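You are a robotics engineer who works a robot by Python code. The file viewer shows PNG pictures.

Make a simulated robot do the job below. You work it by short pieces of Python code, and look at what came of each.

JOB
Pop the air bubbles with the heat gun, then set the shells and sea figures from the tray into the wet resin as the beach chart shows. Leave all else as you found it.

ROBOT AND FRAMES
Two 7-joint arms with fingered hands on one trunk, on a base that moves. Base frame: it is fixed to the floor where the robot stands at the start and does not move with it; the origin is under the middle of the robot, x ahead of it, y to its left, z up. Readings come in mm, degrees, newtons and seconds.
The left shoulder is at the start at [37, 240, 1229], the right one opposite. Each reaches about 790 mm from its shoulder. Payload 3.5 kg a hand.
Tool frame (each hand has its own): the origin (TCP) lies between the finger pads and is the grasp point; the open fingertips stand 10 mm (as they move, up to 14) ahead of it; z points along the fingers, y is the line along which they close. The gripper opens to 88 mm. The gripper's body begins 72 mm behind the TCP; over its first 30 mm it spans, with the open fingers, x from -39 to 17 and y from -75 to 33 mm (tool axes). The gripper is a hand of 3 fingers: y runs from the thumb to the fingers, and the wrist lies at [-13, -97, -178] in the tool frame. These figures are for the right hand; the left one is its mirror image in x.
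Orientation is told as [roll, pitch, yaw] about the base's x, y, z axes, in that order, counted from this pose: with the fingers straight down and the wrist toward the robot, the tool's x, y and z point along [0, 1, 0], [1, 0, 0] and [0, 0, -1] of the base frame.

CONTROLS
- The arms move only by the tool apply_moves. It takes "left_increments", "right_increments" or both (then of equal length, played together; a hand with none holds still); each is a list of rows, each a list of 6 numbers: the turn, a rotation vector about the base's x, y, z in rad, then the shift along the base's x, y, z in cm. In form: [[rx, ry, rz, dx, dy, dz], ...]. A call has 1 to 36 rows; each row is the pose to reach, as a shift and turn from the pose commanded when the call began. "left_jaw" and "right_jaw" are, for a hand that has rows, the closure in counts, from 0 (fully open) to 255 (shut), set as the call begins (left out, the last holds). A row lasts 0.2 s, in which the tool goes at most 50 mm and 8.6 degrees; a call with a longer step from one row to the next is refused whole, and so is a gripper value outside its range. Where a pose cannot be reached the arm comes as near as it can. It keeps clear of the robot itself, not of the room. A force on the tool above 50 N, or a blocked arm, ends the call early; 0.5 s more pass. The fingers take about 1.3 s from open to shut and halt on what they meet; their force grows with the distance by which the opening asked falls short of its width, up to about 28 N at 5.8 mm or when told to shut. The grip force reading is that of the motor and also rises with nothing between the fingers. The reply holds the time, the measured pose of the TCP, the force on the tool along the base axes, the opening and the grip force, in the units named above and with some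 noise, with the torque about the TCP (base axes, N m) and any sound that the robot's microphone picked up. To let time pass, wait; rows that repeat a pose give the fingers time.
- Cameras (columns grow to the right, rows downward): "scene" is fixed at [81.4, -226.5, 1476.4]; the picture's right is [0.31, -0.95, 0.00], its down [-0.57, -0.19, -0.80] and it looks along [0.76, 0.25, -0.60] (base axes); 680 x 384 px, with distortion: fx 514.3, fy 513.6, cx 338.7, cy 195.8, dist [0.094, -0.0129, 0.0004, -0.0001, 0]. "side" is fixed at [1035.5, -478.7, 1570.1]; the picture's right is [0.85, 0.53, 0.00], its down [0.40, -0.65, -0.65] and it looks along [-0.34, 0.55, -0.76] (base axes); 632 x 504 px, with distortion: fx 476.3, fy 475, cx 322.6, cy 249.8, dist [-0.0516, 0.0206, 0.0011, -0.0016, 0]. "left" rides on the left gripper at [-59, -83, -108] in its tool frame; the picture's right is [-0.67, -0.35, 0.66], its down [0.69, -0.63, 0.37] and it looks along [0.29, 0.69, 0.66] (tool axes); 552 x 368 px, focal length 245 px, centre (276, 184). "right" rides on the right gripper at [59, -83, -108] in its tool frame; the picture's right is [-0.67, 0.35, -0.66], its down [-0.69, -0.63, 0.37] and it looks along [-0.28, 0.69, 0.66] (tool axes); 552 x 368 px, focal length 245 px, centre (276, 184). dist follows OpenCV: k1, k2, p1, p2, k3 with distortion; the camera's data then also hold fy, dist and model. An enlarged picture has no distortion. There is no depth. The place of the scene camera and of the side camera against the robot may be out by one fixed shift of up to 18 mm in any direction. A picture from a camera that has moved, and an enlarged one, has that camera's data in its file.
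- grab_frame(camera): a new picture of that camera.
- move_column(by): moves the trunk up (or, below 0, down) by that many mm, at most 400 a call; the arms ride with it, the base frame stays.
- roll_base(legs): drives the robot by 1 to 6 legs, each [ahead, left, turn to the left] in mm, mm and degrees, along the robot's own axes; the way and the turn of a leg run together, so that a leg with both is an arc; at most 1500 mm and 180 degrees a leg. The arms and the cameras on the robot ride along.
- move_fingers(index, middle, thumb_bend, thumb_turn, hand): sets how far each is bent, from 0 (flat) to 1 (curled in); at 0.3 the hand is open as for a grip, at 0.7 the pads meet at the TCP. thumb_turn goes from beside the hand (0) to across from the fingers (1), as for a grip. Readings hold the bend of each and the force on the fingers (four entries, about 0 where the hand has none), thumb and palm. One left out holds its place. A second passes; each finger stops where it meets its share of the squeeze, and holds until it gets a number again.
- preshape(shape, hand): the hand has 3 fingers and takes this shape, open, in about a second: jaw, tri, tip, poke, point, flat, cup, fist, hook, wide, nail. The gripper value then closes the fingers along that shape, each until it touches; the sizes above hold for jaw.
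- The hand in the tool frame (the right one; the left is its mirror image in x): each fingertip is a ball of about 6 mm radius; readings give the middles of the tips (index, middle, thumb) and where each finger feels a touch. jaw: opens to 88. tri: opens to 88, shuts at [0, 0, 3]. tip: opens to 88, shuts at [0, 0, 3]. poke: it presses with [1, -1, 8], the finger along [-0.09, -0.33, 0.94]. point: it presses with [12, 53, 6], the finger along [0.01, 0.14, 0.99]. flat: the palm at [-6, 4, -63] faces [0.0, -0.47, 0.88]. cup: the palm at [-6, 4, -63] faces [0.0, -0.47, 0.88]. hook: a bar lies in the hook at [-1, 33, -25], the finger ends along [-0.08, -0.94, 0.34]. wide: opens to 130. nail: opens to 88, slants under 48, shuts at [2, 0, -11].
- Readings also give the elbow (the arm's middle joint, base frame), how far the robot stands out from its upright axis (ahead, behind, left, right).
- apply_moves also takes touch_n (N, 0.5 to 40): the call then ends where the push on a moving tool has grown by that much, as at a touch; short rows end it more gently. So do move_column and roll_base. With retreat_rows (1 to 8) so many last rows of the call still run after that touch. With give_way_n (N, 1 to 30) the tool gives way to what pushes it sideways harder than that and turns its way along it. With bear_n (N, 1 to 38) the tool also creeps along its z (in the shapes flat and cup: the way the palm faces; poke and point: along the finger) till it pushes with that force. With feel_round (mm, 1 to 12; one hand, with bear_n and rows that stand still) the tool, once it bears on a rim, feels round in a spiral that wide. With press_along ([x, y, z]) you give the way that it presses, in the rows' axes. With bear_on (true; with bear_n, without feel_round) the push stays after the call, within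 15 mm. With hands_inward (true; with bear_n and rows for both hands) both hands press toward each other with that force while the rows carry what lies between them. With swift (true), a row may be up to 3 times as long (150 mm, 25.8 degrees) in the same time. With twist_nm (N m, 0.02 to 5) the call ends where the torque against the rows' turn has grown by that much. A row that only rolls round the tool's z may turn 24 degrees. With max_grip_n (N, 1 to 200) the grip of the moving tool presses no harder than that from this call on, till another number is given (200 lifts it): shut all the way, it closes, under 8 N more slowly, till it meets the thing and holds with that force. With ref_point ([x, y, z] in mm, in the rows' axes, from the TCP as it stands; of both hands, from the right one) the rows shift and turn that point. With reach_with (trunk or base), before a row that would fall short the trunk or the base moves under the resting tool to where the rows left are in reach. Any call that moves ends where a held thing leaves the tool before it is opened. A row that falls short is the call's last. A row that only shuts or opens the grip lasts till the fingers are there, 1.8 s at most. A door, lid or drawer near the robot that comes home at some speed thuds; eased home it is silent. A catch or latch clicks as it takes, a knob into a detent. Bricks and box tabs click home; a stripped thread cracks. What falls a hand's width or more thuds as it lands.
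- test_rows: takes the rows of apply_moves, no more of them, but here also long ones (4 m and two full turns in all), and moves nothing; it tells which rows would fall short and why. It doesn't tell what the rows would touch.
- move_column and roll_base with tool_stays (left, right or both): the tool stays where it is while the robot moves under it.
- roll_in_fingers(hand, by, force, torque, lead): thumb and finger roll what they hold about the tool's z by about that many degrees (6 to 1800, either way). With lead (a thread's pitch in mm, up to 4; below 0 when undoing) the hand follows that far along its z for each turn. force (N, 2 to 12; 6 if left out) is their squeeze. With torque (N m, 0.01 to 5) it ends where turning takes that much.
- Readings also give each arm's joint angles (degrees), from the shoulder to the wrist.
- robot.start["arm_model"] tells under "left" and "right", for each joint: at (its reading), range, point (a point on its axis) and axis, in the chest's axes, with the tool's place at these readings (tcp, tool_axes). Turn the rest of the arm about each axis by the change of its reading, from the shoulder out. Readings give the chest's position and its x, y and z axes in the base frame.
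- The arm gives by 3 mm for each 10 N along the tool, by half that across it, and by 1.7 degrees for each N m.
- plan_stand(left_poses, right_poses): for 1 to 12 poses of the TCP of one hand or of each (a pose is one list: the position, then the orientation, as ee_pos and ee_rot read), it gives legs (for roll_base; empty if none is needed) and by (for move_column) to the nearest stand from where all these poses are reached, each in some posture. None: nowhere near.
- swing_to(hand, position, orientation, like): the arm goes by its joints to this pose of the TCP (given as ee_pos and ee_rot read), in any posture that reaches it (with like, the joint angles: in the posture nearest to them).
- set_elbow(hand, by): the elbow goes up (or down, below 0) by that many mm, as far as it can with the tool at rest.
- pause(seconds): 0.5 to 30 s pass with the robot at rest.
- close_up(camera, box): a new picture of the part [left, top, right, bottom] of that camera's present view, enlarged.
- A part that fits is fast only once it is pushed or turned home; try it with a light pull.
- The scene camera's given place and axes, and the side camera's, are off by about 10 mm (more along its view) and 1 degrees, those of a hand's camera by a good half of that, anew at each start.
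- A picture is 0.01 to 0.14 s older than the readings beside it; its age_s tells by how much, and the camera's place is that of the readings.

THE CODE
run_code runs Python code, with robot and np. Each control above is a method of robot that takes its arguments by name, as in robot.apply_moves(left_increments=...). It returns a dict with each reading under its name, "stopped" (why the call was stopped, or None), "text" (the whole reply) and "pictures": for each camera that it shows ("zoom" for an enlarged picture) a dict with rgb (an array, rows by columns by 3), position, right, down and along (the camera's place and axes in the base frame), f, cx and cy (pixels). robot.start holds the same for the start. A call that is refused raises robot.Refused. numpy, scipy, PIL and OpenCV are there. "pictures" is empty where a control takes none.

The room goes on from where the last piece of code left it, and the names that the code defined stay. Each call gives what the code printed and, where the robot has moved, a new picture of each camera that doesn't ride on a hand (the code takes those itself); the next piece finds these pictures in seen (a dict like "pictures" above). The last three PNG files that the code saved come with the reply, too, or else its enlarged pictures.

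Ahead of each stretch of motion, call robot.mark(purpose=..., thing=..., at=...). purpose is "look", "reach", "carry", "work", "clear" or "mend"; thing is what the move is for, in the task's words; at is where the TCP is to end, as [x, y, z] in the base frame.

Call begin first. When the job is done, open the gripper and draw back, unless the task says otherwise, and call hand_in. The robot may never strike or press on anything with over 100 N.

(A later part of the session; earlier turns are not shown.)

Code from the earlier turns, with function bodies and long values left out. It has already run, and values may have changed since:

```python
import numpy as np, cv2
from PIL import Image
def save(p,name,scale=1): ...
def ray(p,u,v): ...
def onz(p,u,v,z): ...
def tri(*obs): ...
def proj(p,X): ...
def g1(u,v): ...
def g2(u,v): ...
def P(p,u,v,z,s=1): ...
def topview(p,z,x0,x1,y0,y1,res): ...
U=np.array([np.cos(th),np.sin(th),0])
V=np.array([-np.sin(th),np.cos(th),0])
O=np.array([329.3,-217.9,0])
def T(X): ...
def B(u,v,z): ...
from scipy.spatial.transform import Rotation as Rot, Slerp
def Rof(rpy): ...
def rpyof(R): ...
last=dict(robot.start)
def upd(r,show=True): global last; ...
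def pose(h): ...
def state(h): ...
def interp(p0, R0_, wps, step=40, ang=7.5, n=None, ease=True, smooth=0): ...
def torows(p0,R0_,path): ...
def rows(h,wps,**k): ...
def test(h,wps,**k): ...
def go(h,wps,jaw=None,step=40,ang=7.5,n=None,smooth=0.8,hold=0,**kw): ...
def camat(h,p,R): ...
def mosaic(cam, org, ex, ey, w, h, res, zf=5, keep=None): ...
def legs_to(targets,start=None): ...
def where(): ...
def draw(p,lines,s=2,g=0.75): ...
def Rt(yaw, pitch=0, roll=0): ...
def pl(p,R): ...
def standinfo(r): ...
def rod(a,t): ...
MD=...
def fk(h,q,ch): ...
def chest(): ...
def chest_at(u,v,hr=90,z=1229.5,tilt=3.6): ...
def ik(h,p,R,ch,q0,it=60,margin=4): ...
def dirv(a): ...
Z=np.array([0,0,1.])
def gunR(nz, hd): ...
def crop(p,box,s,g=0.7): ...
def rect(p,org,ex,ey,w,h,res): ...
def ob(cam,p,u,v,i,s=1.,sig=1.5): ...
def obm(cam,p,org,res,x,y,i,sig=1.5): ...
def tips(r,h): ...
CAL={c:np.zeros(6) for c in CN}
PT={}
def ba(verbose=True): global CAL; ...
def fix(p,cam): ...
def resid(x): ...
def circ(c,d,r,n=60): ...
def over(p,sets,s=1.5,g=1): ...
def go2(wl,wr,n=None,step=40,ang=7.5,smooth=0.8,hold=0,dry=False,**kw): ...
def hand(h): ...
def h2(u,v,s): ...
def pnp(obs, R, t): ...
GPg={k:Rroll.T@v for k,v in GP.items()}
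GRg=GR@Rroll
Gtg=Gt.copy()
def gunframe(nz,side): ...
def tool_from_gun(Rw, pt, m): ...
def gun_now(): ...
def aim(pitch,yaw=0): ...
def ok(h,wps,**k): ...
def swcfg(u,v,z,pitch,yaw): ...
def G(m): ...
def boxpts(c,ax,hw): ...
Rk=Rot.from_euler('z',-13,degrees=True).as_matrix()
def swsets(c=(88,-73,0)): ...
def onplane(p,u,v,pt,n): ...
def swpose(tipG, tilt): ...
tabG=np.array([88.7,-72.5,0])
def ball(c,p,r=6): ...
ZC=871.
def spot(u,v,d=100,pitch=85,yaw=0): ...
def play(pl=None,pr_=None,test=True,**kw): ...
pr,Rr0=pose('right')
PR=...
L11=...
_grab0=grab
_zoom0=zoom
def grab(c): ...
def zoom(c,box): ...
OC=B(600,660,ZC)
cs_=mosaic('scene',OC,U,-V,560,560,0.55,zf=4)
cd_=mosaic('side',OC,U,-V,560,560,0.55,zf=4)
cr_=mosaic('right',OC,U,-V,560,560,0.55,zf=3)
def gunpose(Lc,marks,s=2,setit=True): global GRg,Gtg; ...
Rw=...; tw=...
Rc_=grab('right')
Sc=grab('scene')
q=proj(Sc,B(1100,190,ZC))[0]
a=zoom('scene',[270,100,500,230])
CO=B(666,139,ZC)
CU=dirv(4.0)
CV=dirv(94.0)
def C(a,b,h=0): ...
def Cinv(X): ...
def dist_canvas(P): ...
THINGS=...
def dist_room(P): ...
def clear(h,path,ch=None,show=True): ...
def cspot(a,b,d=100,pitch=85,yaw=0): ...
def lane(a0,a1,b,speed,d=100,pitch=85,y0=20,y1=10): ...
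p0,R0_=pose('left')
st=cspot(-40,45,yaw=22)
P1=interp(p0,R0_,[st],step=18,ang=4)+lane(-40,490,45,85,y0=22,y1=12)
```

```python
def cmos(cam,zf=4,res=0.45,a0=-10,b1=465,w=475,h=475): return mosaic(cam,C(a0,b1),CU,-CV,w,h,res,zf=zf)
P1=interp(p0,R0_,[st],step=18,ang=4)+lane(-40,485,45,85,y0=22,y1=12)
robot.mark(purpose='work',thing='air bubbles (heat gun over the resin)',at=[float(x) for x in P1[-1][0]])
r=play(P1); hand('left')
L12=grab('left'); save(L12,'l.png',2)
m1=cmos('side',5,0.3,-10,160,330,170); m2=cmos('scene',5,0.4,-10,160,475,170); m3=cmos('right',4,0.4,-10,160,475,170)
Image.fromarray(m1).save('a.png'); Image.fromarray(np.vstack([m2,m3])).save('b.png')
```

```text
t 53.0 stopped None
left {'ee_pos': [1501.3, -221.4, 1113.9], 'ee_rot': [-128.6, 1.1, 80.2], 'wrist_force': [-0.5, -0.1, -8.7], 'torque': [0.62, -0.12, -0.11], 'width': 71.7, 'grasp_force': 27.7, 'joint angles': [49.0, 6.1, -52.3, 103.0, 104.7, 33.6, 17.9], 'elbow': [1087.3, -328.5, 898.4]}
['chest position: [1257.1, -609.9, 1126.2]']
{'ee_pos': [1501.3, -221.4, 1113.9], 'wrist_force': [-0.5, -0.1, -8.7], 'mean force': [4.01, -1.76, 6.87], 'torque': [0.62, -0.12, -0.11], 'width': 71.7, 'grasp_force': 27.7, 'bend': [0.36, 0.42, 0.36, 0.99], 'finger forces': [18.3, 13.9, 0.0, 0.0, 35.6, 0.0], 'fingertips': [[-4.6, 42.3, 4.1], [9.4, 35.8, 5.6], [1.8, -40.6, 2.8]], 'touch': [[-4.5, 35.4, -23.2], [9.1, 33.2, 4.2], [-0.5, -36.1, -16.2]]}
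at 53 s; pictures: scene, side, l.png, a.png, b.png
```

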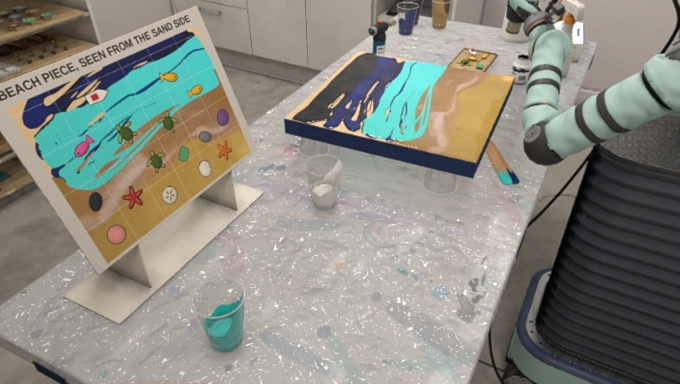

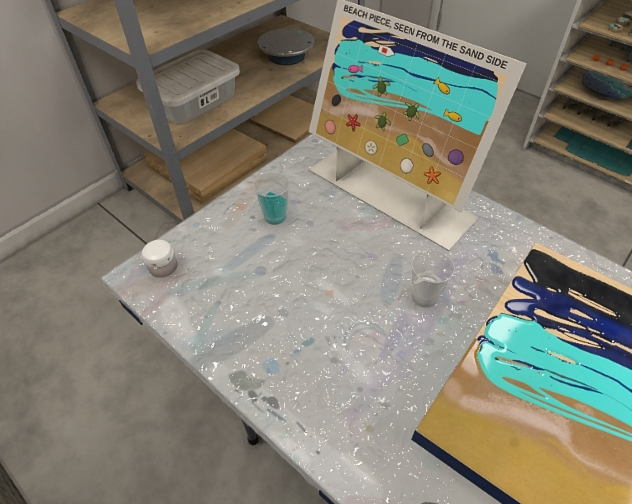

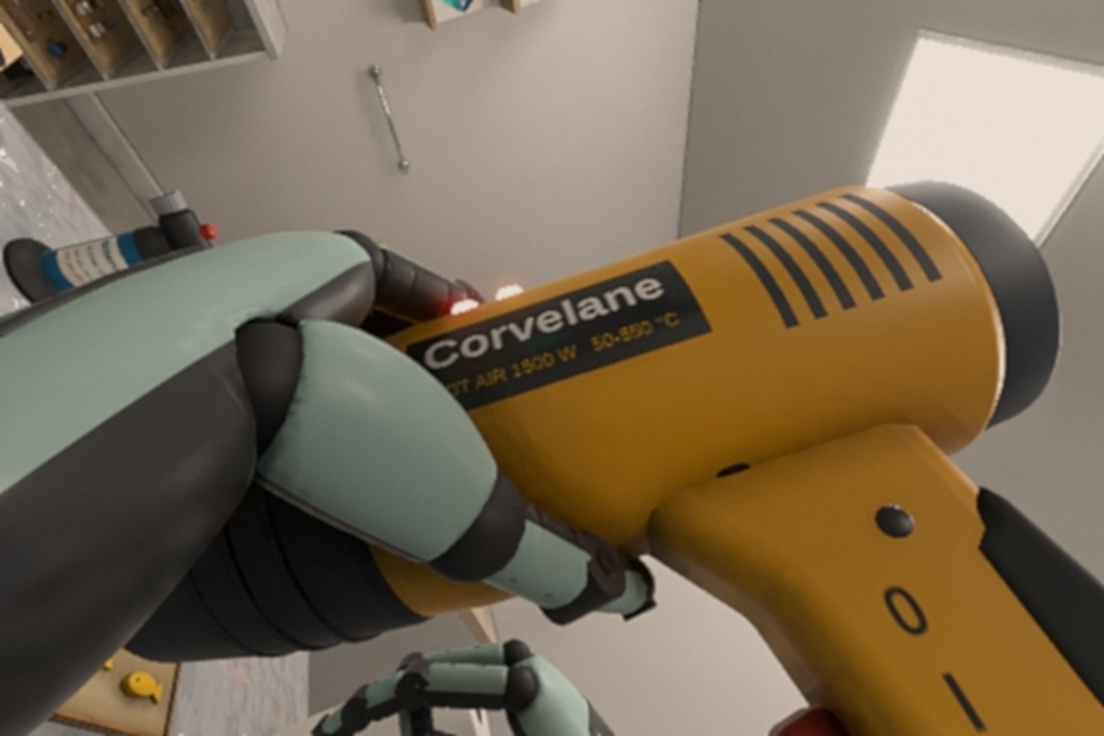

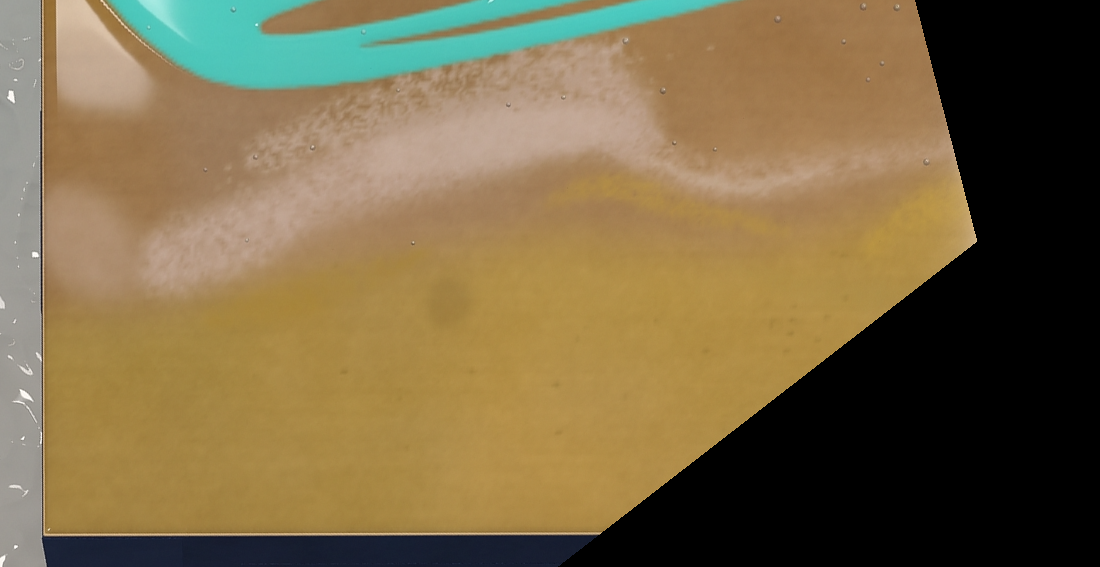

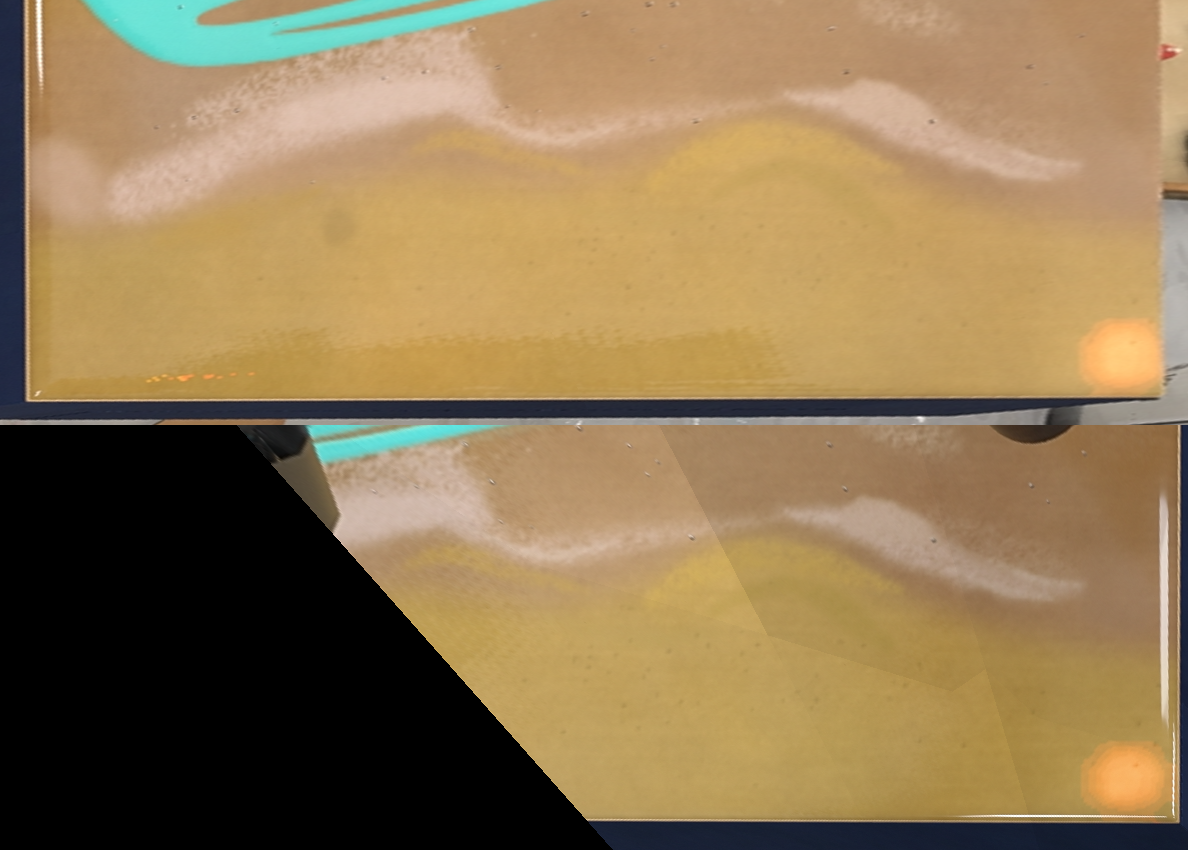

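```python
Rw,tw=gunpose(L12,[('scr',(895,521)),('O',(906,610)),('I',(964,702)),('lab1',(671,261)),('lab2',(711,331)),('v1a',(793,325)),('v1b',(725,236)),('v6a',(936,278)),('v6b',(851,196))],setit=False)
p,R=pose('left'); a_,b_=R.T@Rw,R.T@(tw-p)
GRg=Slerp([0,1],Rot.from_matrix([GRg,a_]))(0.5).as_matrix(); Gtg=np.array([6.9,0.5,-13.2])-GRg@[116,0,0]
def lanecall(a0,a1,b,**k):
    p0,R0_=pose('left'); st=lane(a0-(a1-a0)/1000,a0,b,(abs(a1-a0)/1000)/0.2,**k)[-1]
    P=interp(p0,R0_,[st],step=24,ang=5,ease=False)+lane(a0,a1,b,85,**k); c=clear('left',P); print(len(P))
    if min(v[0] for v in c.values())<15: print('too close'); return None
    robot.mark(purpose='work',thing='air bubbles (heat gun over the resin)',at=[float(x) for x in P[-1][0]])
    return play(P)
r=lanecall(480,-25,116,y0=20,y1=14)
if r and not r['stopped']: r=lanecall(-25,475,187,y0=20,y1=16,d=102)
if r and not r['stopped']: r=lanecall(475,-35,258,y0=22,y1=20,d=104)
hand('left')
m1=cmos('side',5,0.4,-10,340,330,350); m2=cmos('scene',5,0.4,-10,340,475,350); m3=cmos('right',4,0.4,-10,340,475,350)
Image.fromarray(m1).save('a.png'); Image.fromarray(m2).save('b.png'); Image.fromarray(m3).save('c.png')
```

```text
err 0.58 gun in tool [-4.8 30.8 10. ] [-92.3 -15.6  48.4] axis116 [  5.7   1.  -11.4]
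left {'wrist': (82, 'canvas', 1), 'flange': (121, 'canvas', 0), 'cam': (207, 'canvas', 0), 'knuckles': (184, 'canvas', 0), 'forearm(low elbow)': (58, 'canvas', 7), 'elbow(low)': (49, 'table', 31)}
34
t 60.8 stopped None
left {'ee_pos': [1007.5, -96.6, 1114.7], 'ee_rot': [-123.7, 1.9, 91.1], 'wrist_force': [-0.1, 0.2, -7.4], 'torque': [0.6, 0.03, -0.03], 'width': 72.0, 'grasp_force': 27.8, 'joint angles': [9.9, 37.3, 21.5, 111.4, 141.0, -38.2, 49.6], 'elbow': [843.9, -461.4, 890.1]}
['chest position: [1255.3, -609.0, 1127.4]']
left {'wrist': (86, 'canvas', 31), 'flange': (128, 'canvas', 7), 'cam': (214, 'canvas', 31), 'knuckles': (189, 'canvas', 31), 'forearm(low elbow)': (40, 'canvas', 24), 'elbow(low)': (49, 'table', 14)}
32
t 69.1 stopped None
left {'ee_pos': [1511.2, -78.0, 1116.9], 'ee_rot': [-124.8, 2.3, 86.6], 'wrist_force': [0.2, -0.4, -8.1], 'torque': [0.64, -0.04, -0.12], 'width': 72.9, 'grasp_force': 27.8, 'joint angles': [52.4, -8.9, -22.1, 80.1, -39.2, -4.0, 166.9], 'elbow': [1154.6, -341.9, 907.9]}
['chest position: [1259.1, -605.9, 1117.0]']
left {'wrist': (86, 'canvas', 0), 'flange': (129, 'canvas', 0), 'cam': (215, 'canvas', 0), 'knuckles': (190, 'canvas', 0), 'forearm(low elbow)': (22, 'canvas', 22), 'elbow(low)': (42, 'canvas', 32)}
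33
t 76.9 stopped None
left {'ee_pos': [1011.7, 44.6, 1117.9], 'ee_rot': [-124.6, 2.2, 93.1], 'wrist_force': [0.0, 0.0, -7.8], 'torque': [0.54, 0.07, -0.06], 'width': 72.8, 'grasp_force': 27.7, 'joint angles': [36.4, 62.9, -17.3, 80.4, 10.5, 36.1, 157.2], 'elbow': [807.7, -345.9, 997.7]}
['chest position: [1256.8, -604.1, 1117.9]']
{'ee_pos': [1011.7, 44.6, 1117.9], 'wrist_force': [0.0, 0.0, -7.8], 'mean force': [4.01, -1.76, 6.87], 'torque': [0.54, 0.07, -0.06], 'width': 72.8, 'grasp_force': 27.7, 'bend': [0.37, 0.42, 0.36, 0.99], 'finger forces': [16.3, 14.4, 0.1, 0.1, 33.3, 0.0], 'fingertips': [[-4.1, 40.4, 4.3], [10.6, 36.4, 4.7], [1.1, -39.5, 3.2]], 'touch': [[-4.5, 35.4, -22.0], [10.0, 33.5, 4.3], [0.0, -34.6, -15.9]]}
at 77 s; pictures: scene, side, a.png, b.png, c.png
```

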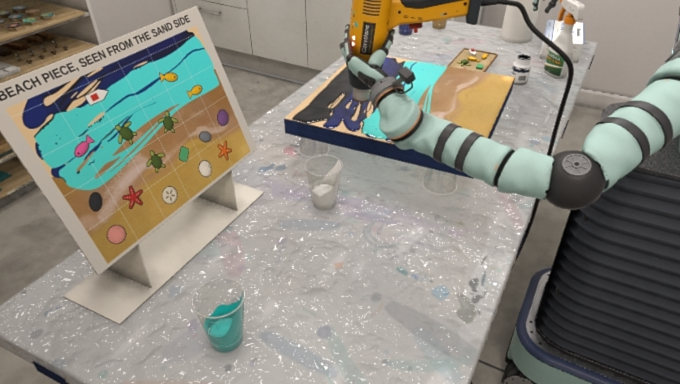

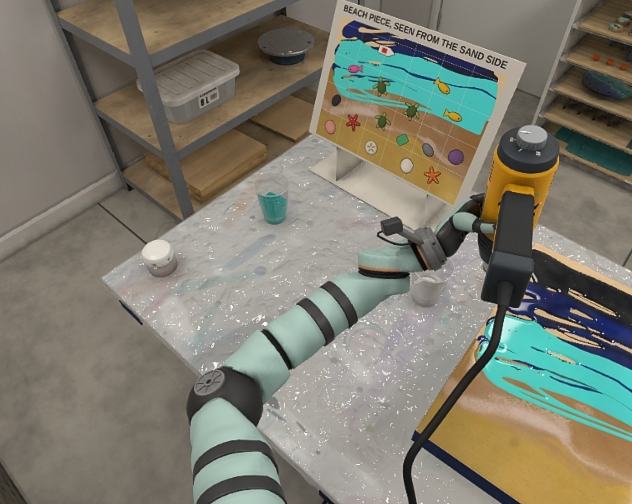

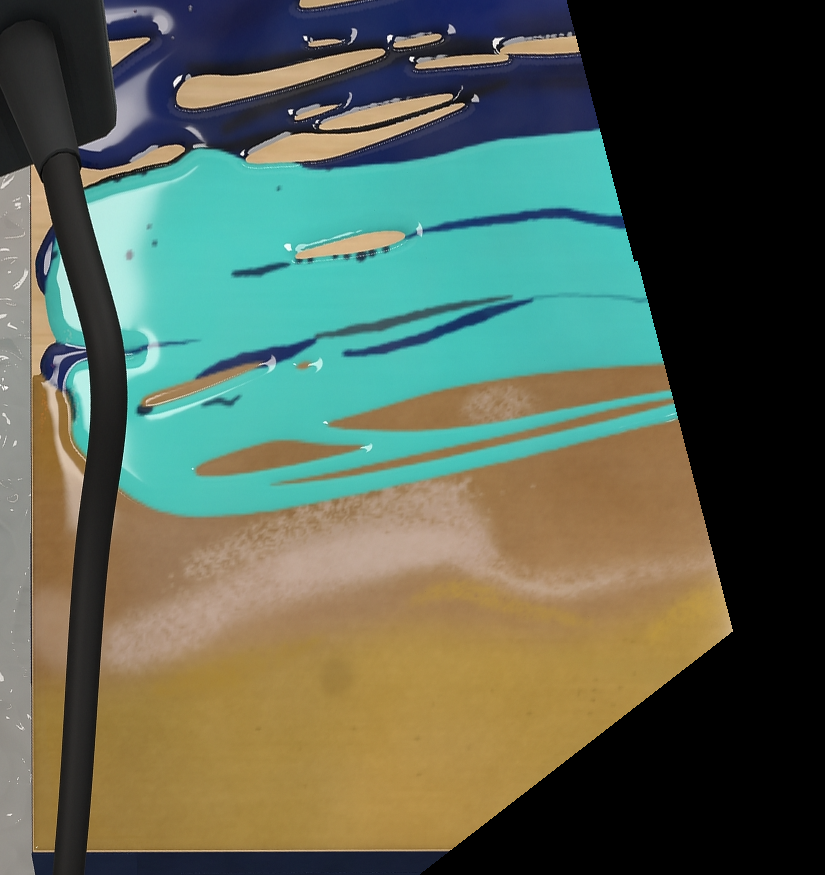

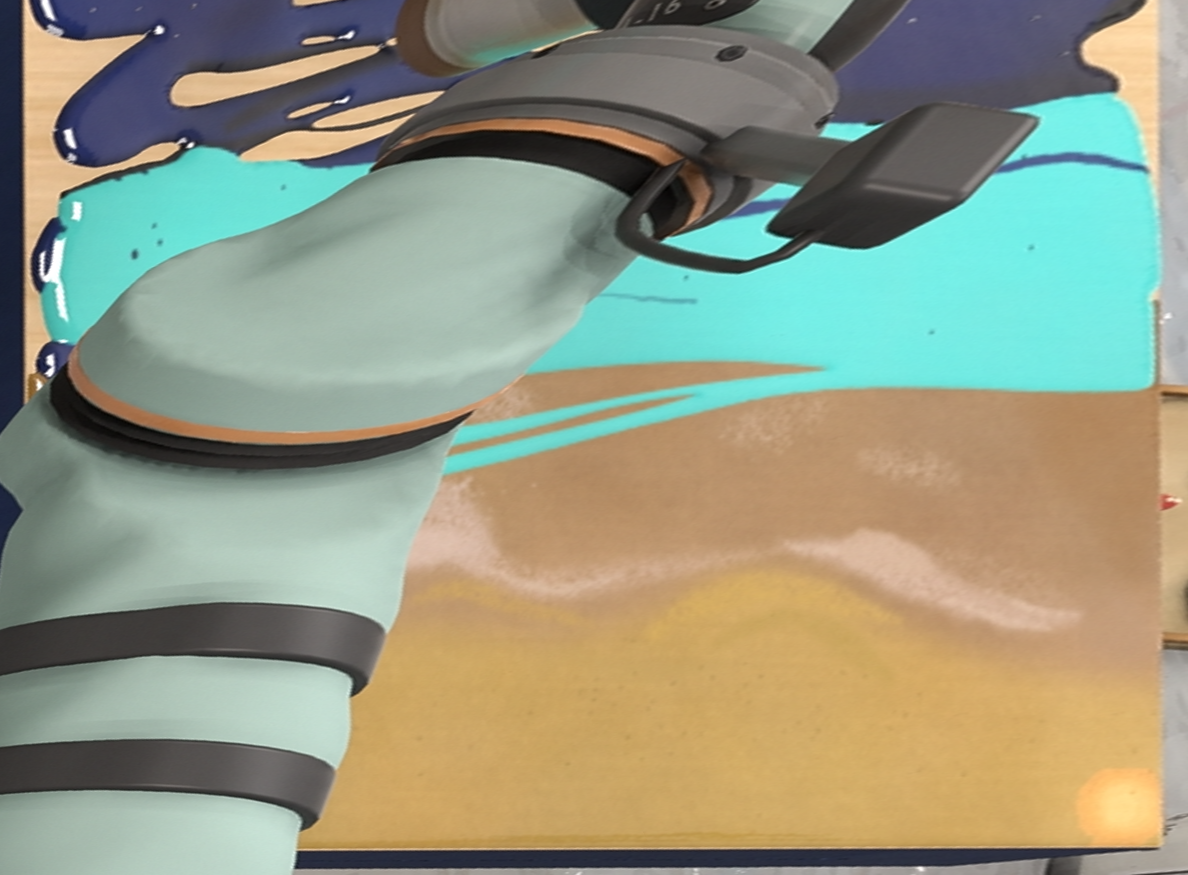

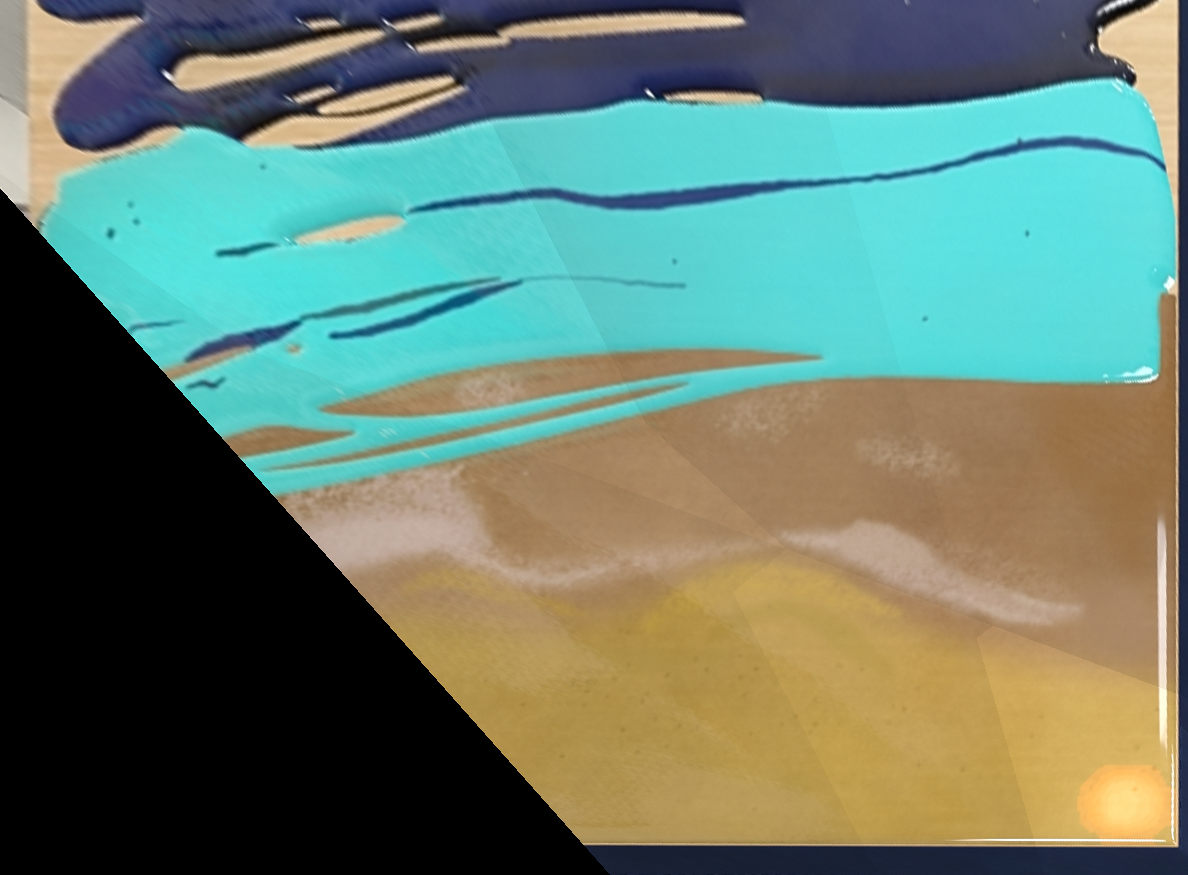

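```python
Sc=grab('scene'); zc_=zoom('scene',[500,120,680,330]); Image.fromarray(over(zc_,[(np.linspace(B(500,10,760),B(1400,18,760),40),(255,0,0))]+[(np.linspace(B(uu,-248+dv,300),B(uu,-248+dv,900),30),c) for uu,dv,c in ((1077,175,(0,255,0)),(887,175,(0,255,255)))],1.8,0.55)).save('a.png')
ch=chest_at(985,-248,60,z=1120,tilt=10); ch=(ch[0]+dirv(60)*36,ch[1]); print(T(ch[0]+ch[1]@MD['left']['P'][1]),T(chest()[0]+chest()[1]@MD['left']['P'][1]))
for b,y0,y1 in ((335,25,15),(402,30,20)):
    P=lane(-30,470,b,200,d=104,pitch=83,y0=y0,y1=y1); clear('left',P,ch); q=last['left_joint angles']
    for p,R in P[::4]+P[-1:]:
        q,e,a,Ps=ik('left',p,R,ch,q); print(b,q,round(e),T(Ps[3]),'stub',T(p+R@(GRg@[18,-230,0]+Gtg)))
```

```text
[ 810.8  -66.9 1114.6] [ 738.4 -176.8 1112.1]
left {'wrist': (84, 'canvas', 11), 'flange': (128, 'canvas', 11), 'cam': (213, 'canvas', 11), 'knuckles': (176, 'torch', 11), 'forearm(low elbow)': (-25, 'canvas', 3), 'elbow(low)': (-35, 'canvas', 1)}
335 [-13.   66.5  27.7  83.8  20.6  38.3 146.7] 0 [ 542.2   31.8 1010.8] stub [ 766.8  229.8 1173.5]
335 [  7.7  55.6  16.3  97.6  25.2  14.9 138.1] 0 [604.7  79.8 948.1] stub [ 917.2  234.7 1173.5]
335 [ 29.7  39.1   4.1  95.3  21.8   1.6 129.9] 0 [723.5 134.2 905.7] stub [1067.3  240.7 1173.5]
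335 [ 44.4  26.1  -1.9  82.4  15.9   1.9 123.7] 0 [825.7 158.1 910.1] stub [1179.6  245.9 1173.5]
left {'wrist': (84, 'canvas', 11), 'flange': (128, 'canvas', 11), 'cam': (213, 'canvas', 11), 'knuckles': (162, 'torch', 11), 'forearm(low elbow)': (-23, 'canvas', 5), 'elbow(low)': (-35, 'canvas', 5)}
402 [  4.7  69.4  16.1  68.3  19.3  38.  145.9] 0 [ 573.3   90.5 1012. ] stub [ 783.   307.4 1173.5]
402 [ 20.9  56.2   9.8  81.8  22.   17.2 137.1] 0 [638.5 126.5 958.3] stub [ 934.1  311.  1173.5]
402 [ 39.8  39.6   2.   77.9  18.4   8.  128.2] 0 [753.3 168.7 931.7] stub [1084.7  315.5 1173.5]
402 [ 54.6  27.2  -2.1  62.3  12.8  11.6 121.2] 0 [852.4 188.  950.1] stub [1197.3  319.6 1173.5]
at 77 s; pictures: a.png
```

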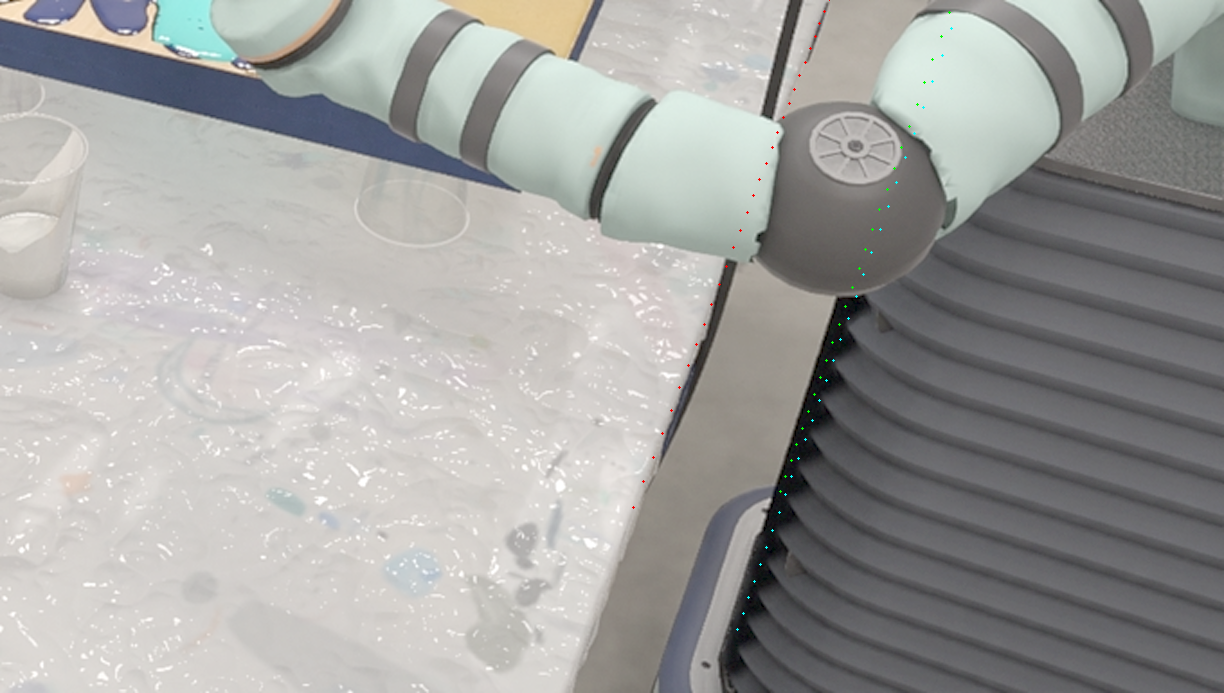

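```python
ch=chest_at(980,-252,47)
for b,y0,y1 in ((335,30,15),(402,35,22)):
    P=lane(-30,470,b,200,d=104,pitch=83,y0=y0,y1=y1); clear('left',P,ch); q=last['left_joint angles']
    print([round(ik('left',p,R,ch,q)[1]) for p,R in P])
robot.mark(purpose='carry',thing='heat gun (stand for the far lanes)',at=[float(x) for x in pose('left')[0]])
r=upd(robot.move_column(by=105,tool_stays='both')); state('left'); state('right'); print(last['chest position'])
if not r['stopped']:
    r=upd(robot.roll_base(legs=legs_to([(980,-254,47)]),tool_stays='both')); state('left'); state('right'); where(); print([l for l in r['text'].split('\n') if not l.startswith(('left_','right_'))])
```

```text
left {'wrist': (84, 'canvas', 11), 'flange': (128, 'canvas', 11), 'cam': (213, 'canvas', 11), 'knuckles': (176, 'torch', 11), 'forearm(low elbow)': (51, 'canvas', 6), 'elbow(low)': (56, 'canvas', 2)}
[0, 0, 0, 0, 0, 0, 0, 0, 0, 0, 0, 0]
left {'wrist': (84, 'canvas', 11), 'flange': (128, 'canvas', 11), 'cam': (213, 'canvas', 11), 'knuckles': (162, 'torch', 11), 'forearm(low elbow)': (67, 'canvas', 5), 'elbow(low)': (59, 'canvas', 5)}
[0, 0, 0, 0, 0, 0, 0, 0, 0, 0, 0, 0]
t 79.6 stopped None
left {'ee_pos': [1011.6, 45.9, 1117.7], 'ee_rot': [-124.5, 2.2, 93.1], 'wrist_force': [0.2, -1.5, -8.1], 'torque': [0.56, 0.07, -0.04], 'width': 72.9, 'grasp_force': 27.7, 'joint angles': [38.0, 48.8, -27.5, 54.8, 0.0, 56.8, 147.3], 'elbow': [856.8, -348.2, 1077.2]}
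right {'ee_pos': [1610.7, -268.2, 1009.8], 'ee_rot': [0.2, -11.9, 120.5], 'wrist_force': [0.3, -0.1, 0.4], 'torque': [0.04, 0.0, 0.02], 'width': 23.2, 'grasp_force': 0.0, 'joint angles': [6.8, 77.3, -7.1, 123.1, 95.5, -51.9, 7.5], 'elbow': [1788.0, -649.3, 1154.6]}
[1251.1, -637.0, 1224.2]
t 86.2 stopped None
left {'ee_pos': [1011.8, 45.8, 1117.7], 'ee_rot': [-124.6, 2.2, 93.0], 'wrist_force': [0.4, -0.5, -7.3], 'torque': [0.55, 0.05, -0.01], 'width': 72.9, 'grasp_force': 28.1, 'joint angles': [-44.5, 57.3, 27.7, 78.3, 22.9, 67.9, 130.9], 'elbow': [852.3, -326.3, 1132.3]}
right {'ee_pos': [1609.6, -268.3, 1007.8], 'ee_rot': [0.1, -12.0, 120.3], 'wrist_force': [-0.3, -0.9, 0.0], 'torque': [-0.01, 0.0, 0.01], 'width': 23.2, 'grasp_force': 0.0, 'joint angles': [64.1, 21.1, -44.3, 76.6, 102.2, -72.6, -12.4], 'elbow': [1670.0, -660.2, 1109.0]}
robot uv [ 979.2 -256.5] heading rel 46.95 stands [561.0, 251.0, 750.0, 343.0]
['t: 86.2', 'trunk travel left (down, up): [-301.0, 154.0]', 'robot x, y, heading: [1250.2, -638.1, 37.2]', 'stands out: [561.0, 251.0, 750.0, 343.0]', 'chest position: [1240.6, -639.8, 1225.2]', 'chest axes: [[0.7965, 0.601, -0.0657], [-0.6025, 0.7981, -0.0029], [0.0507, 0.0419, 0.9978]]']
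at 86 s; pictures: scene, side
```

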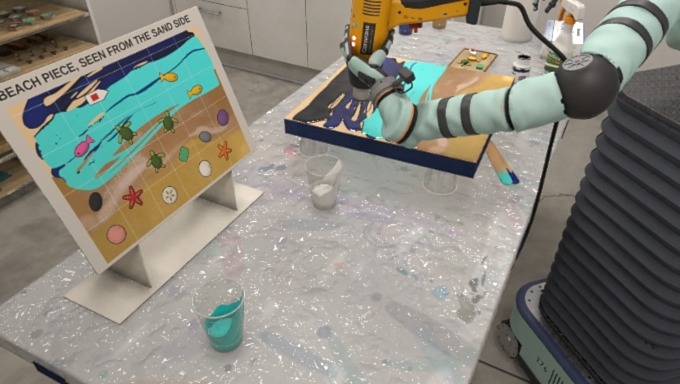

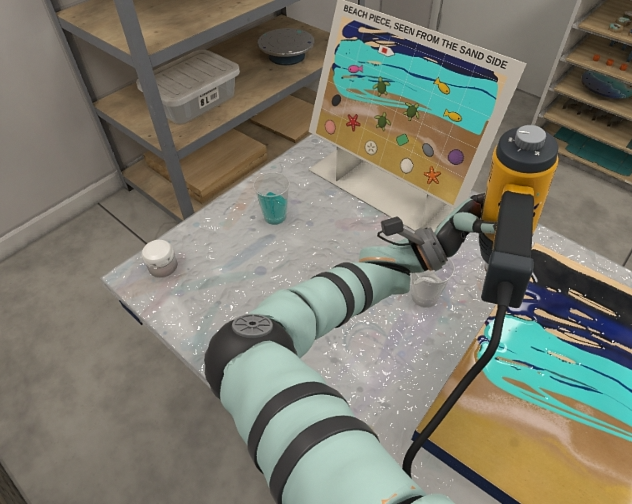

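```python
r1=lanecall(-25,462,333,y0=24,y1=18,d=102,pitch=83)
if r1 and not r1['stopped']: r=lanecall(455,-35,402,y0=30,y1=22,d=102,pitch=82)
hand('left')
if r1: save(r1['pictures']['scene'],'s.png',2)
m1=cmos('side',5,0.3,-10,465,300,200); m3=cmos('right',5,0.4,-10,465,475,200);  m2=cmos('scene',5,0.4,-10,465,475,200)
Image.fromarray(m1).save('a.png'); Image.fromarray(np.vstack([m2,m3])).save('b.png')
```

```text
left {'wrist': (82, 'canvas', 31), 'flange': (126, 'canvas', 31), 'cam': (211, 'canvas', 31), 'knuckles': (180, 'torch', 31), 'forearm(low elbow)': (47, 'canvas', 20), 'elbow(low)': (51, 'canvas', 10)}
32
t 93.0 stopped None
left {'ee_pos': [1514.6, 60.1, 1115.1], 'ee_rot': [-124.2, 0.2, 88.8], 'wrist_force': [-0.1, -0.4, -7.8], 'torque': [0.53, 0.02, -0.17], 'width': 72.8, 'grasp_force': 28.1, 'joint angles': [24.6, 30.4, 2.0, 75.3, 29.9, 21.7, 99.7], 'elbow': [1158.1, -230.2, 993.0]}
['chest position: [1243.7, -639.7, 1225.3]']
left {'wrist': (80, 'canvas', 2), 'flange': (124, 'canvas', 2), 'cam': (209, 'canvas', 24), 'knuckles': (169, 'torch', 2), 'forearm(low elbow)': (63, 'canvas', 16), 'elbow(low)': (54, 'canvas', 15)}
32
t 101.0 stopped None
left {'ee_pos': [1034.1, 178.9, 1115.7], 'ee_rot': [-123.8, -0.6, 101.6], 'wrist_force': [0.3, 0.2, -7.6], 'torque': [0.52, 0.12, -0.06], 'width': 73.0, 'grasp_force': 27.9, 'joint angles': [-9.6, 67.2, 8.2, 41.3, 20.9, 69.6, 133.7], 'elbow': [947.0, -212.7, 1110.2]}
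['chest position: [1240.4, -639.4, 1225.5]']
{'ee_pos': [1034.1, 178.9, 1115.7], 'wrist_force': [0.3, 0.2, -7.6], 'mean force': [4.01, -1.76, 6.87], 'torque': [0.52, 0.12, -0.06], 'width': 73.0, 'grasp_force': 27.9, 'bend': [0.36, 0.42, 0.36, 0.99], 'finger forces': [17.2, 13.4, 0.0, 0.0, 33.2, 0.0], 'fingertips': [[-4.5, 42.2, 3.1], [10.3, 35.9, 4.9], [1.2, -40.1, 2.7]], 'touch': [[-5.5, 36.0, -22.8], [9.7, 33.9, 3.7], [0.1, -34.7, -15.4]]}
Traceback (most recent call last):
  File "code53", line 5, in <module>
    if r1: save(r1['pictures']['scene'],'s.png',2)
                ~~~~~~~~~~~~~~^^^^^^^^^
KeyError: 'scene'
at 101 s; pictures: scene, side
```

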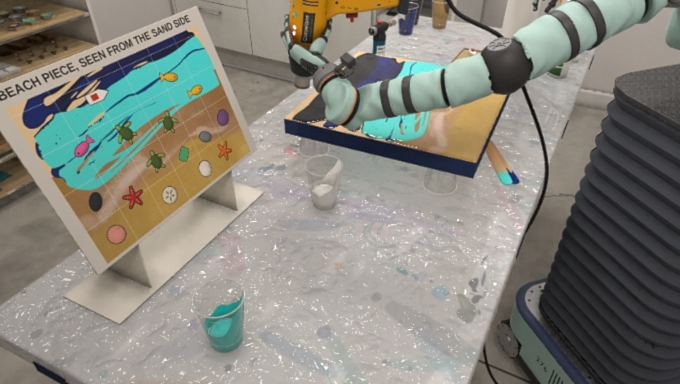

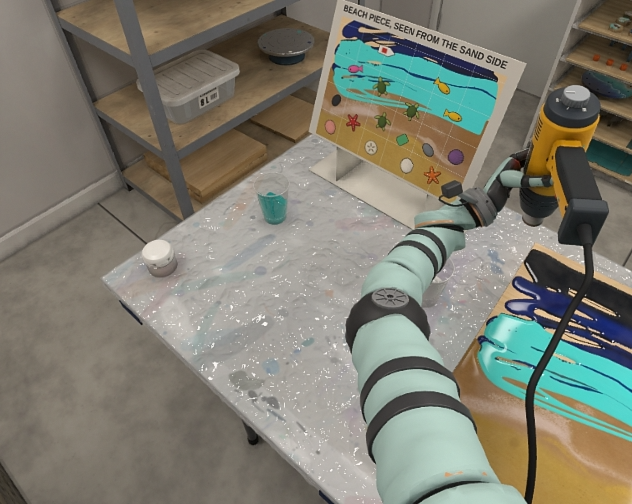

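```python
m1=cmos('side',6,0.25,-10,465,300,220); m3=cmos('right',6,0.35,-10,475,485,220);  m2=cmos('scene',6,0.35,-10,475,485,220)
def br(a,g=0.65): return (255*(a/255.)**g).astype('u1')
Image.fromarray(br(m1)).save('a.png'); Image.fromarray(br(np.vstack([m2,m3]))).save('b.png')
```

```text
at 101 s; pictures: a.png, b.png
```

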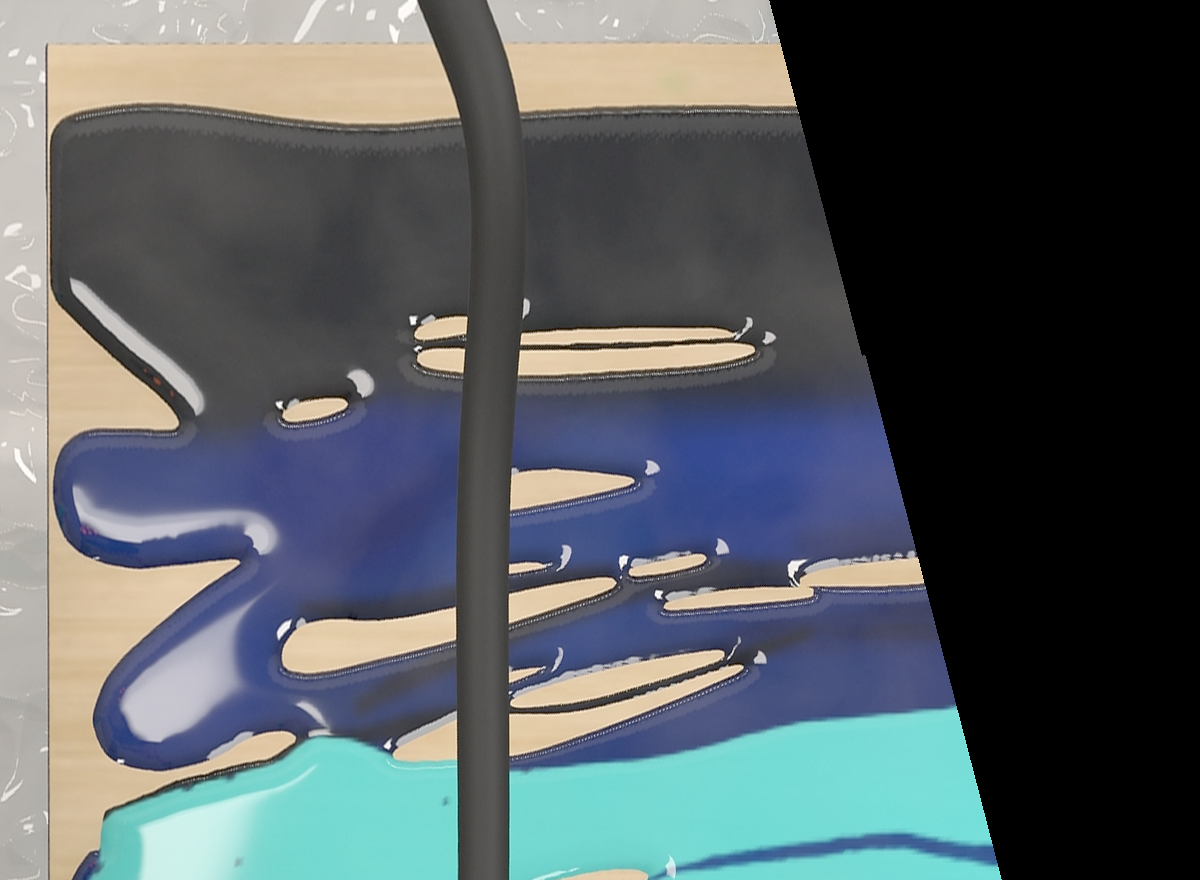

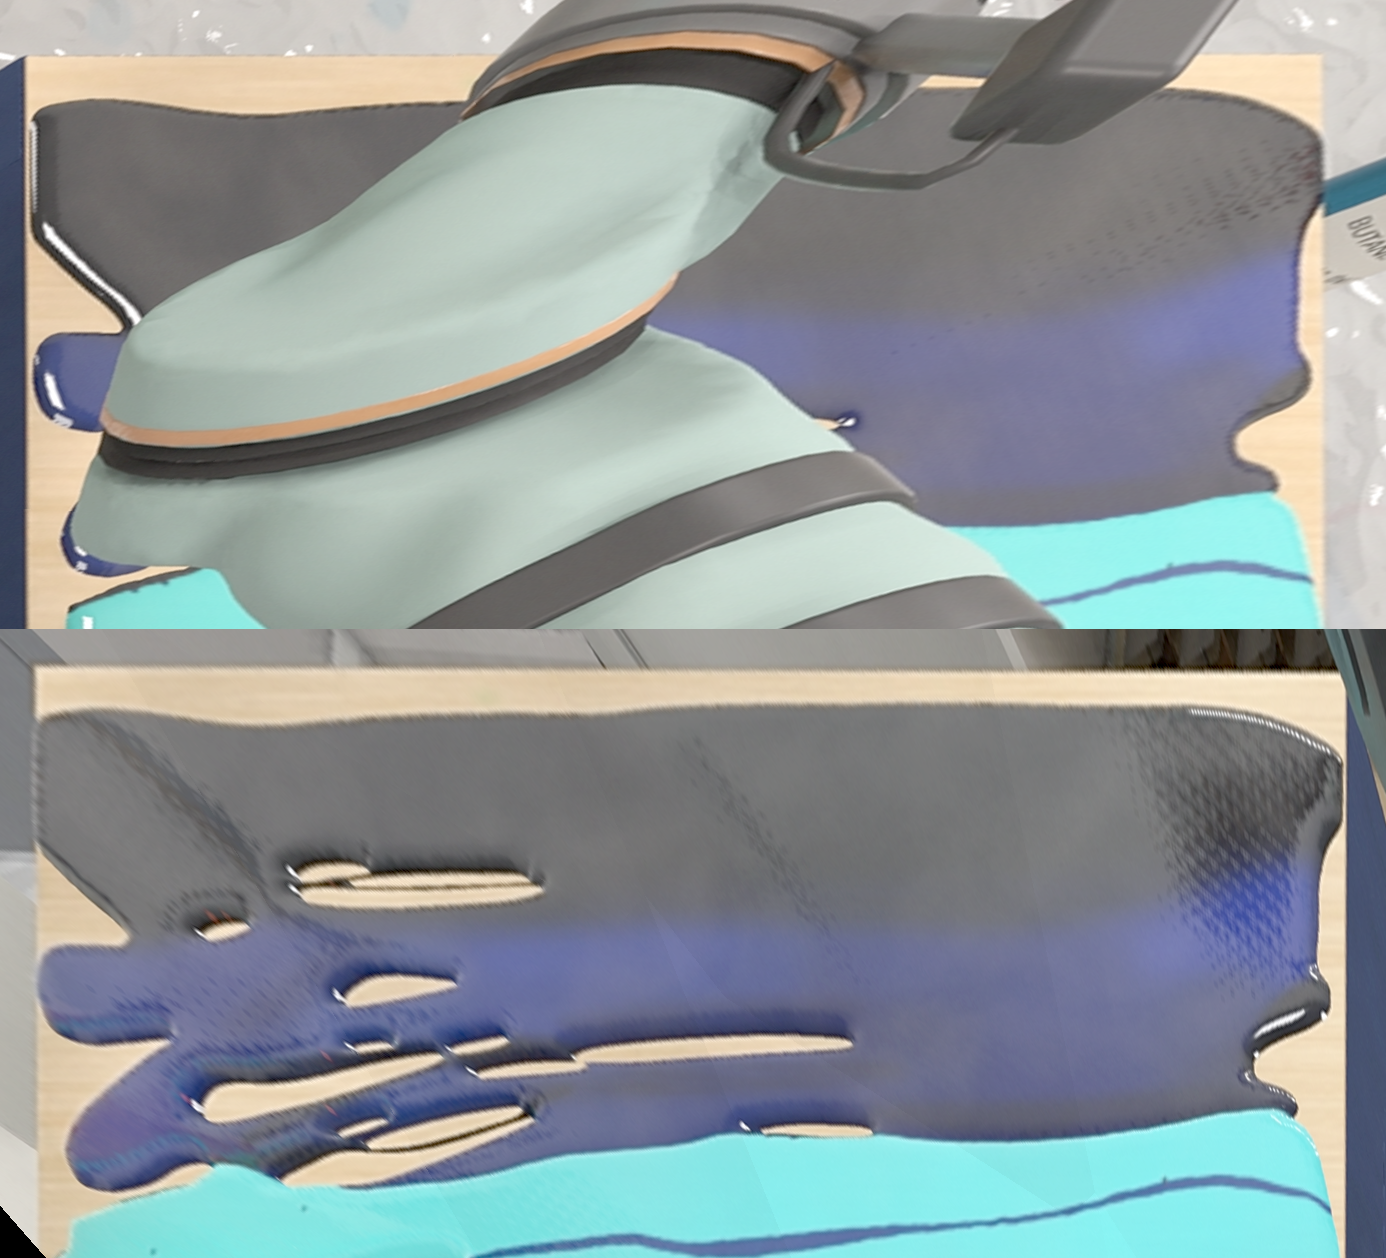

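```python
tabI=tabG-Rk[:,1]*12
def swpose2(Rw_,tw_,ptG,tilt,tool_pt):
    y=Rk[:,1]; z=np.array([0,0,-1.]); Rg_=Rot.from_rotvec(Rk[:,0]*np.radians(tilt)).as_matrix()@np.stack([np.cross(y,z),y,z],1)
    R=Rw_@Rg_; return Rw_@ptG+tw_-R@np.array(tool_pt),R
p0,R0_=pose('left'); pr,Rr0=pose('right')
for (u,v,z,pitch,yaw) in [(960,190,1250,25,-10),(1000,190,1250,25,-15),(1000,200,1240,35,-10),(950,210,1240,35,0),(1030,190,1250,30,-20)]:
    Rs=aim(pitch,yaw); pL,RL=tool_from_gun(Rs,B(u,v,z),[116,0,0]); tw_=pL+RL@Gtg
    pR,RR=swpose2(Rs,tw_,tabI+Rk[:,0]*2,5,[0,0,3])
    mid=Slerp([0,1],Rot.from_matrix([R0_,RL]))(0.4).as_matrix()
    WL=[(0.6*p0+0.4*pL+Z*35,mid),(pL,RL)]; WR=[(pR-RR[:,2]*80,RR)]
    print(u,v,z,pitch,yaw); go2(WL,WR,step=32,ang=6,dry=True); print(ok('right',WR+[(pR,RR)]))
    clear('left',interp(p0,R0_,WL)); clear('right',interp(pr,Rr0,WR+[(pR,RR)]))
```

```text
960 190 1250 25 -10
every row is in reach
left fingertips at the last pose, as now bent (base frame): [[1324.0, -196.0, 1294.0], [1333.0, -193.0, 1282.0], [1300.0, -228.0, 1222.0]]
right fingertips at the last pose, as now bent (base frame): [[1366.0, -274.0, 1193.0], [1400.0, -297.0, 1170.0], [1355.0, -294.0, 1166.0]]
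(True, 'every row is in reach')
left {'wrist': (104, 'cup', 0), 'flange': (146, 'canvas', 0), 'cam': (232, 'cup', 0), 'knuckles': (204, 'canvas', 0), 'forearm(low elbow)': (63, 'canvas', 6), 'elbow(low)': (51, 'canvas', 6)}
right {'wrist': (80, 'spray', 3), 'flange': (72, 'spray', 0), 'cam': (125, 'spray', 0), 'knuckles': (116, 'spray', 0), 'forearm(low elbow)': (81, 'spray', 0), 'elbow(low)': (198, 'spray', 0)}
1000 190 1250 25 -15
every row is in reach
left fingertips at the last pose, as now bent (base frame): [[1363.0, -204.0, 1294.0], [1372.0, -202.0, 1282.0], [1337.0, -234.0, 1222.0]]
right fingertips at the last pose, as now bent (base frame): [[1398.0, -286.0, 1193.0], [1430.0, -311.0, 1170.0], [1386.0, -304.0, 1166.0]]
(True, 'every row is in reach')
left {'wrist': (104, 'cup', 0), 'flange': (145, 'canvas', 0), 'cam': (231, 'cup', 0), 'knuckles': (203, 'canvas', 0), 'forearm(low elbow)': (63, 'canvas', 7), 'elbow(low)': (52, 'canvas', 7)}
right {'wrist': (76, 'spray', 4), 'flange': (71, 'spray', 0), 'cam': (124, 'spray', 0), 'knuckles': (114, 'spray', 0), 'forearm(low elbow)': (80, 'spray', 2), 'elbow(low)': (199, 'spray', 0)}
1000 200 1240 35 -10
every row is in reach
left fingertips at the last pose, as now bent (base frame): [[1367.0, -186.0, 1282.0], [1376.0, -185.0, 1269.0], [1340.0, -229.0, 1218.0]]
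right fingertips at the last pose, as now bent (base frame): [[1404.0, -280.0, 1194.0], [1437.0, -306.0, 1173.0], [1392.0, -303.0, 1170.0]]
(True, 'every row is in reach')
left {'wrist': (105, 'cup', 0), 'flange': (146, 'canvas', 0), 'cam': (232, 'cup', 0), 'knuckles': (203, 'canvas', 0), 'forearm(low elbow)': (64, 'canvas', 6), 'elbow(low)': (52, 'canvas', 6)}
right {'wrist': (78, 'spray', 4), 'flange': (71, 'spray', 0), 'cam': (124, 'spray', 0), 'knuckles': (114, 'spray', 0), 'forearm(low elbow)': (81, 'spray', 0), 'elbow(low)': (198, 'spray', 0)}
950 210 1240 35 0
every row is in reach
left fingertips at the last pose, as now bent (base frame): [[1318.0, -164.0, 1282.0], [1326.0, -162.0, 1269.0], [1299.0, -212.0, 1218.0]]
right fingertips at the last pose, as now bent (base frame): [[1370.0, -251.0, 1194.0], [1408.0, -270.0, 1173.0], [1363.0, -276.0, 1170.0]]
(True, 'every row is in reach')
left {'wrist': (106, 'cup', 0), 'flange': (147, 'canvas', 0), 'cam': (233, 'cup', 0), 'knuckles': (204, 'canvas', 0), 'forearm(low elbow)': (63, 'canvas', 5), 'elbow(low)': (51, 'canvas', 5)}
right {'wrist': (82, 'spray', 4), 'flange': (73, 'spray', 0), 'cam': (125, 'spray', 0), 'knuckles': (116, 'spray', 0), 'forearm(low elbow)': (81, 'spray', 0), 'elbow(low)': (196, 'spray', 0)}
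1030 190 1250 30 -20
every row is in reach
left fingertips at the last pose, as now bent (base frame): [[1394.0, -207.0, 1293.0], [1403.0, -207.0, 1281.0], [1362.0, -240.0, 1225.0]]
right fingertips at the last pose, as now bent (base frame): [[1418.0, -299.0, 1198.0], [1447.0, -329.0, 1176.0], [1403.0, -318.0, 1173.0]]
(True, 'every row is in reach')
left {'wrist': (104, 'cup', 0), 'flange': (145, 'canvas', 0), 'cam': (232, 'cup', 0), 'knuckles': (203, 'canvas', 0), 'forearm(low elbow)': (63, 'canvas', 7), 'elbow(low)': (52, 'canvas', 6)}
right {'wrist': (79, 'spray', 3), 'flange': (71, 'spray', 0), 'cam': (124, 'spray', 0), 'knuckles': (113, 'spray', 0), 'forearm(low elbow)': (81, 'spray', 0), 'elbow(low)': (199, 'spray', 0)}
at 101 s; pictures: scene, side
```

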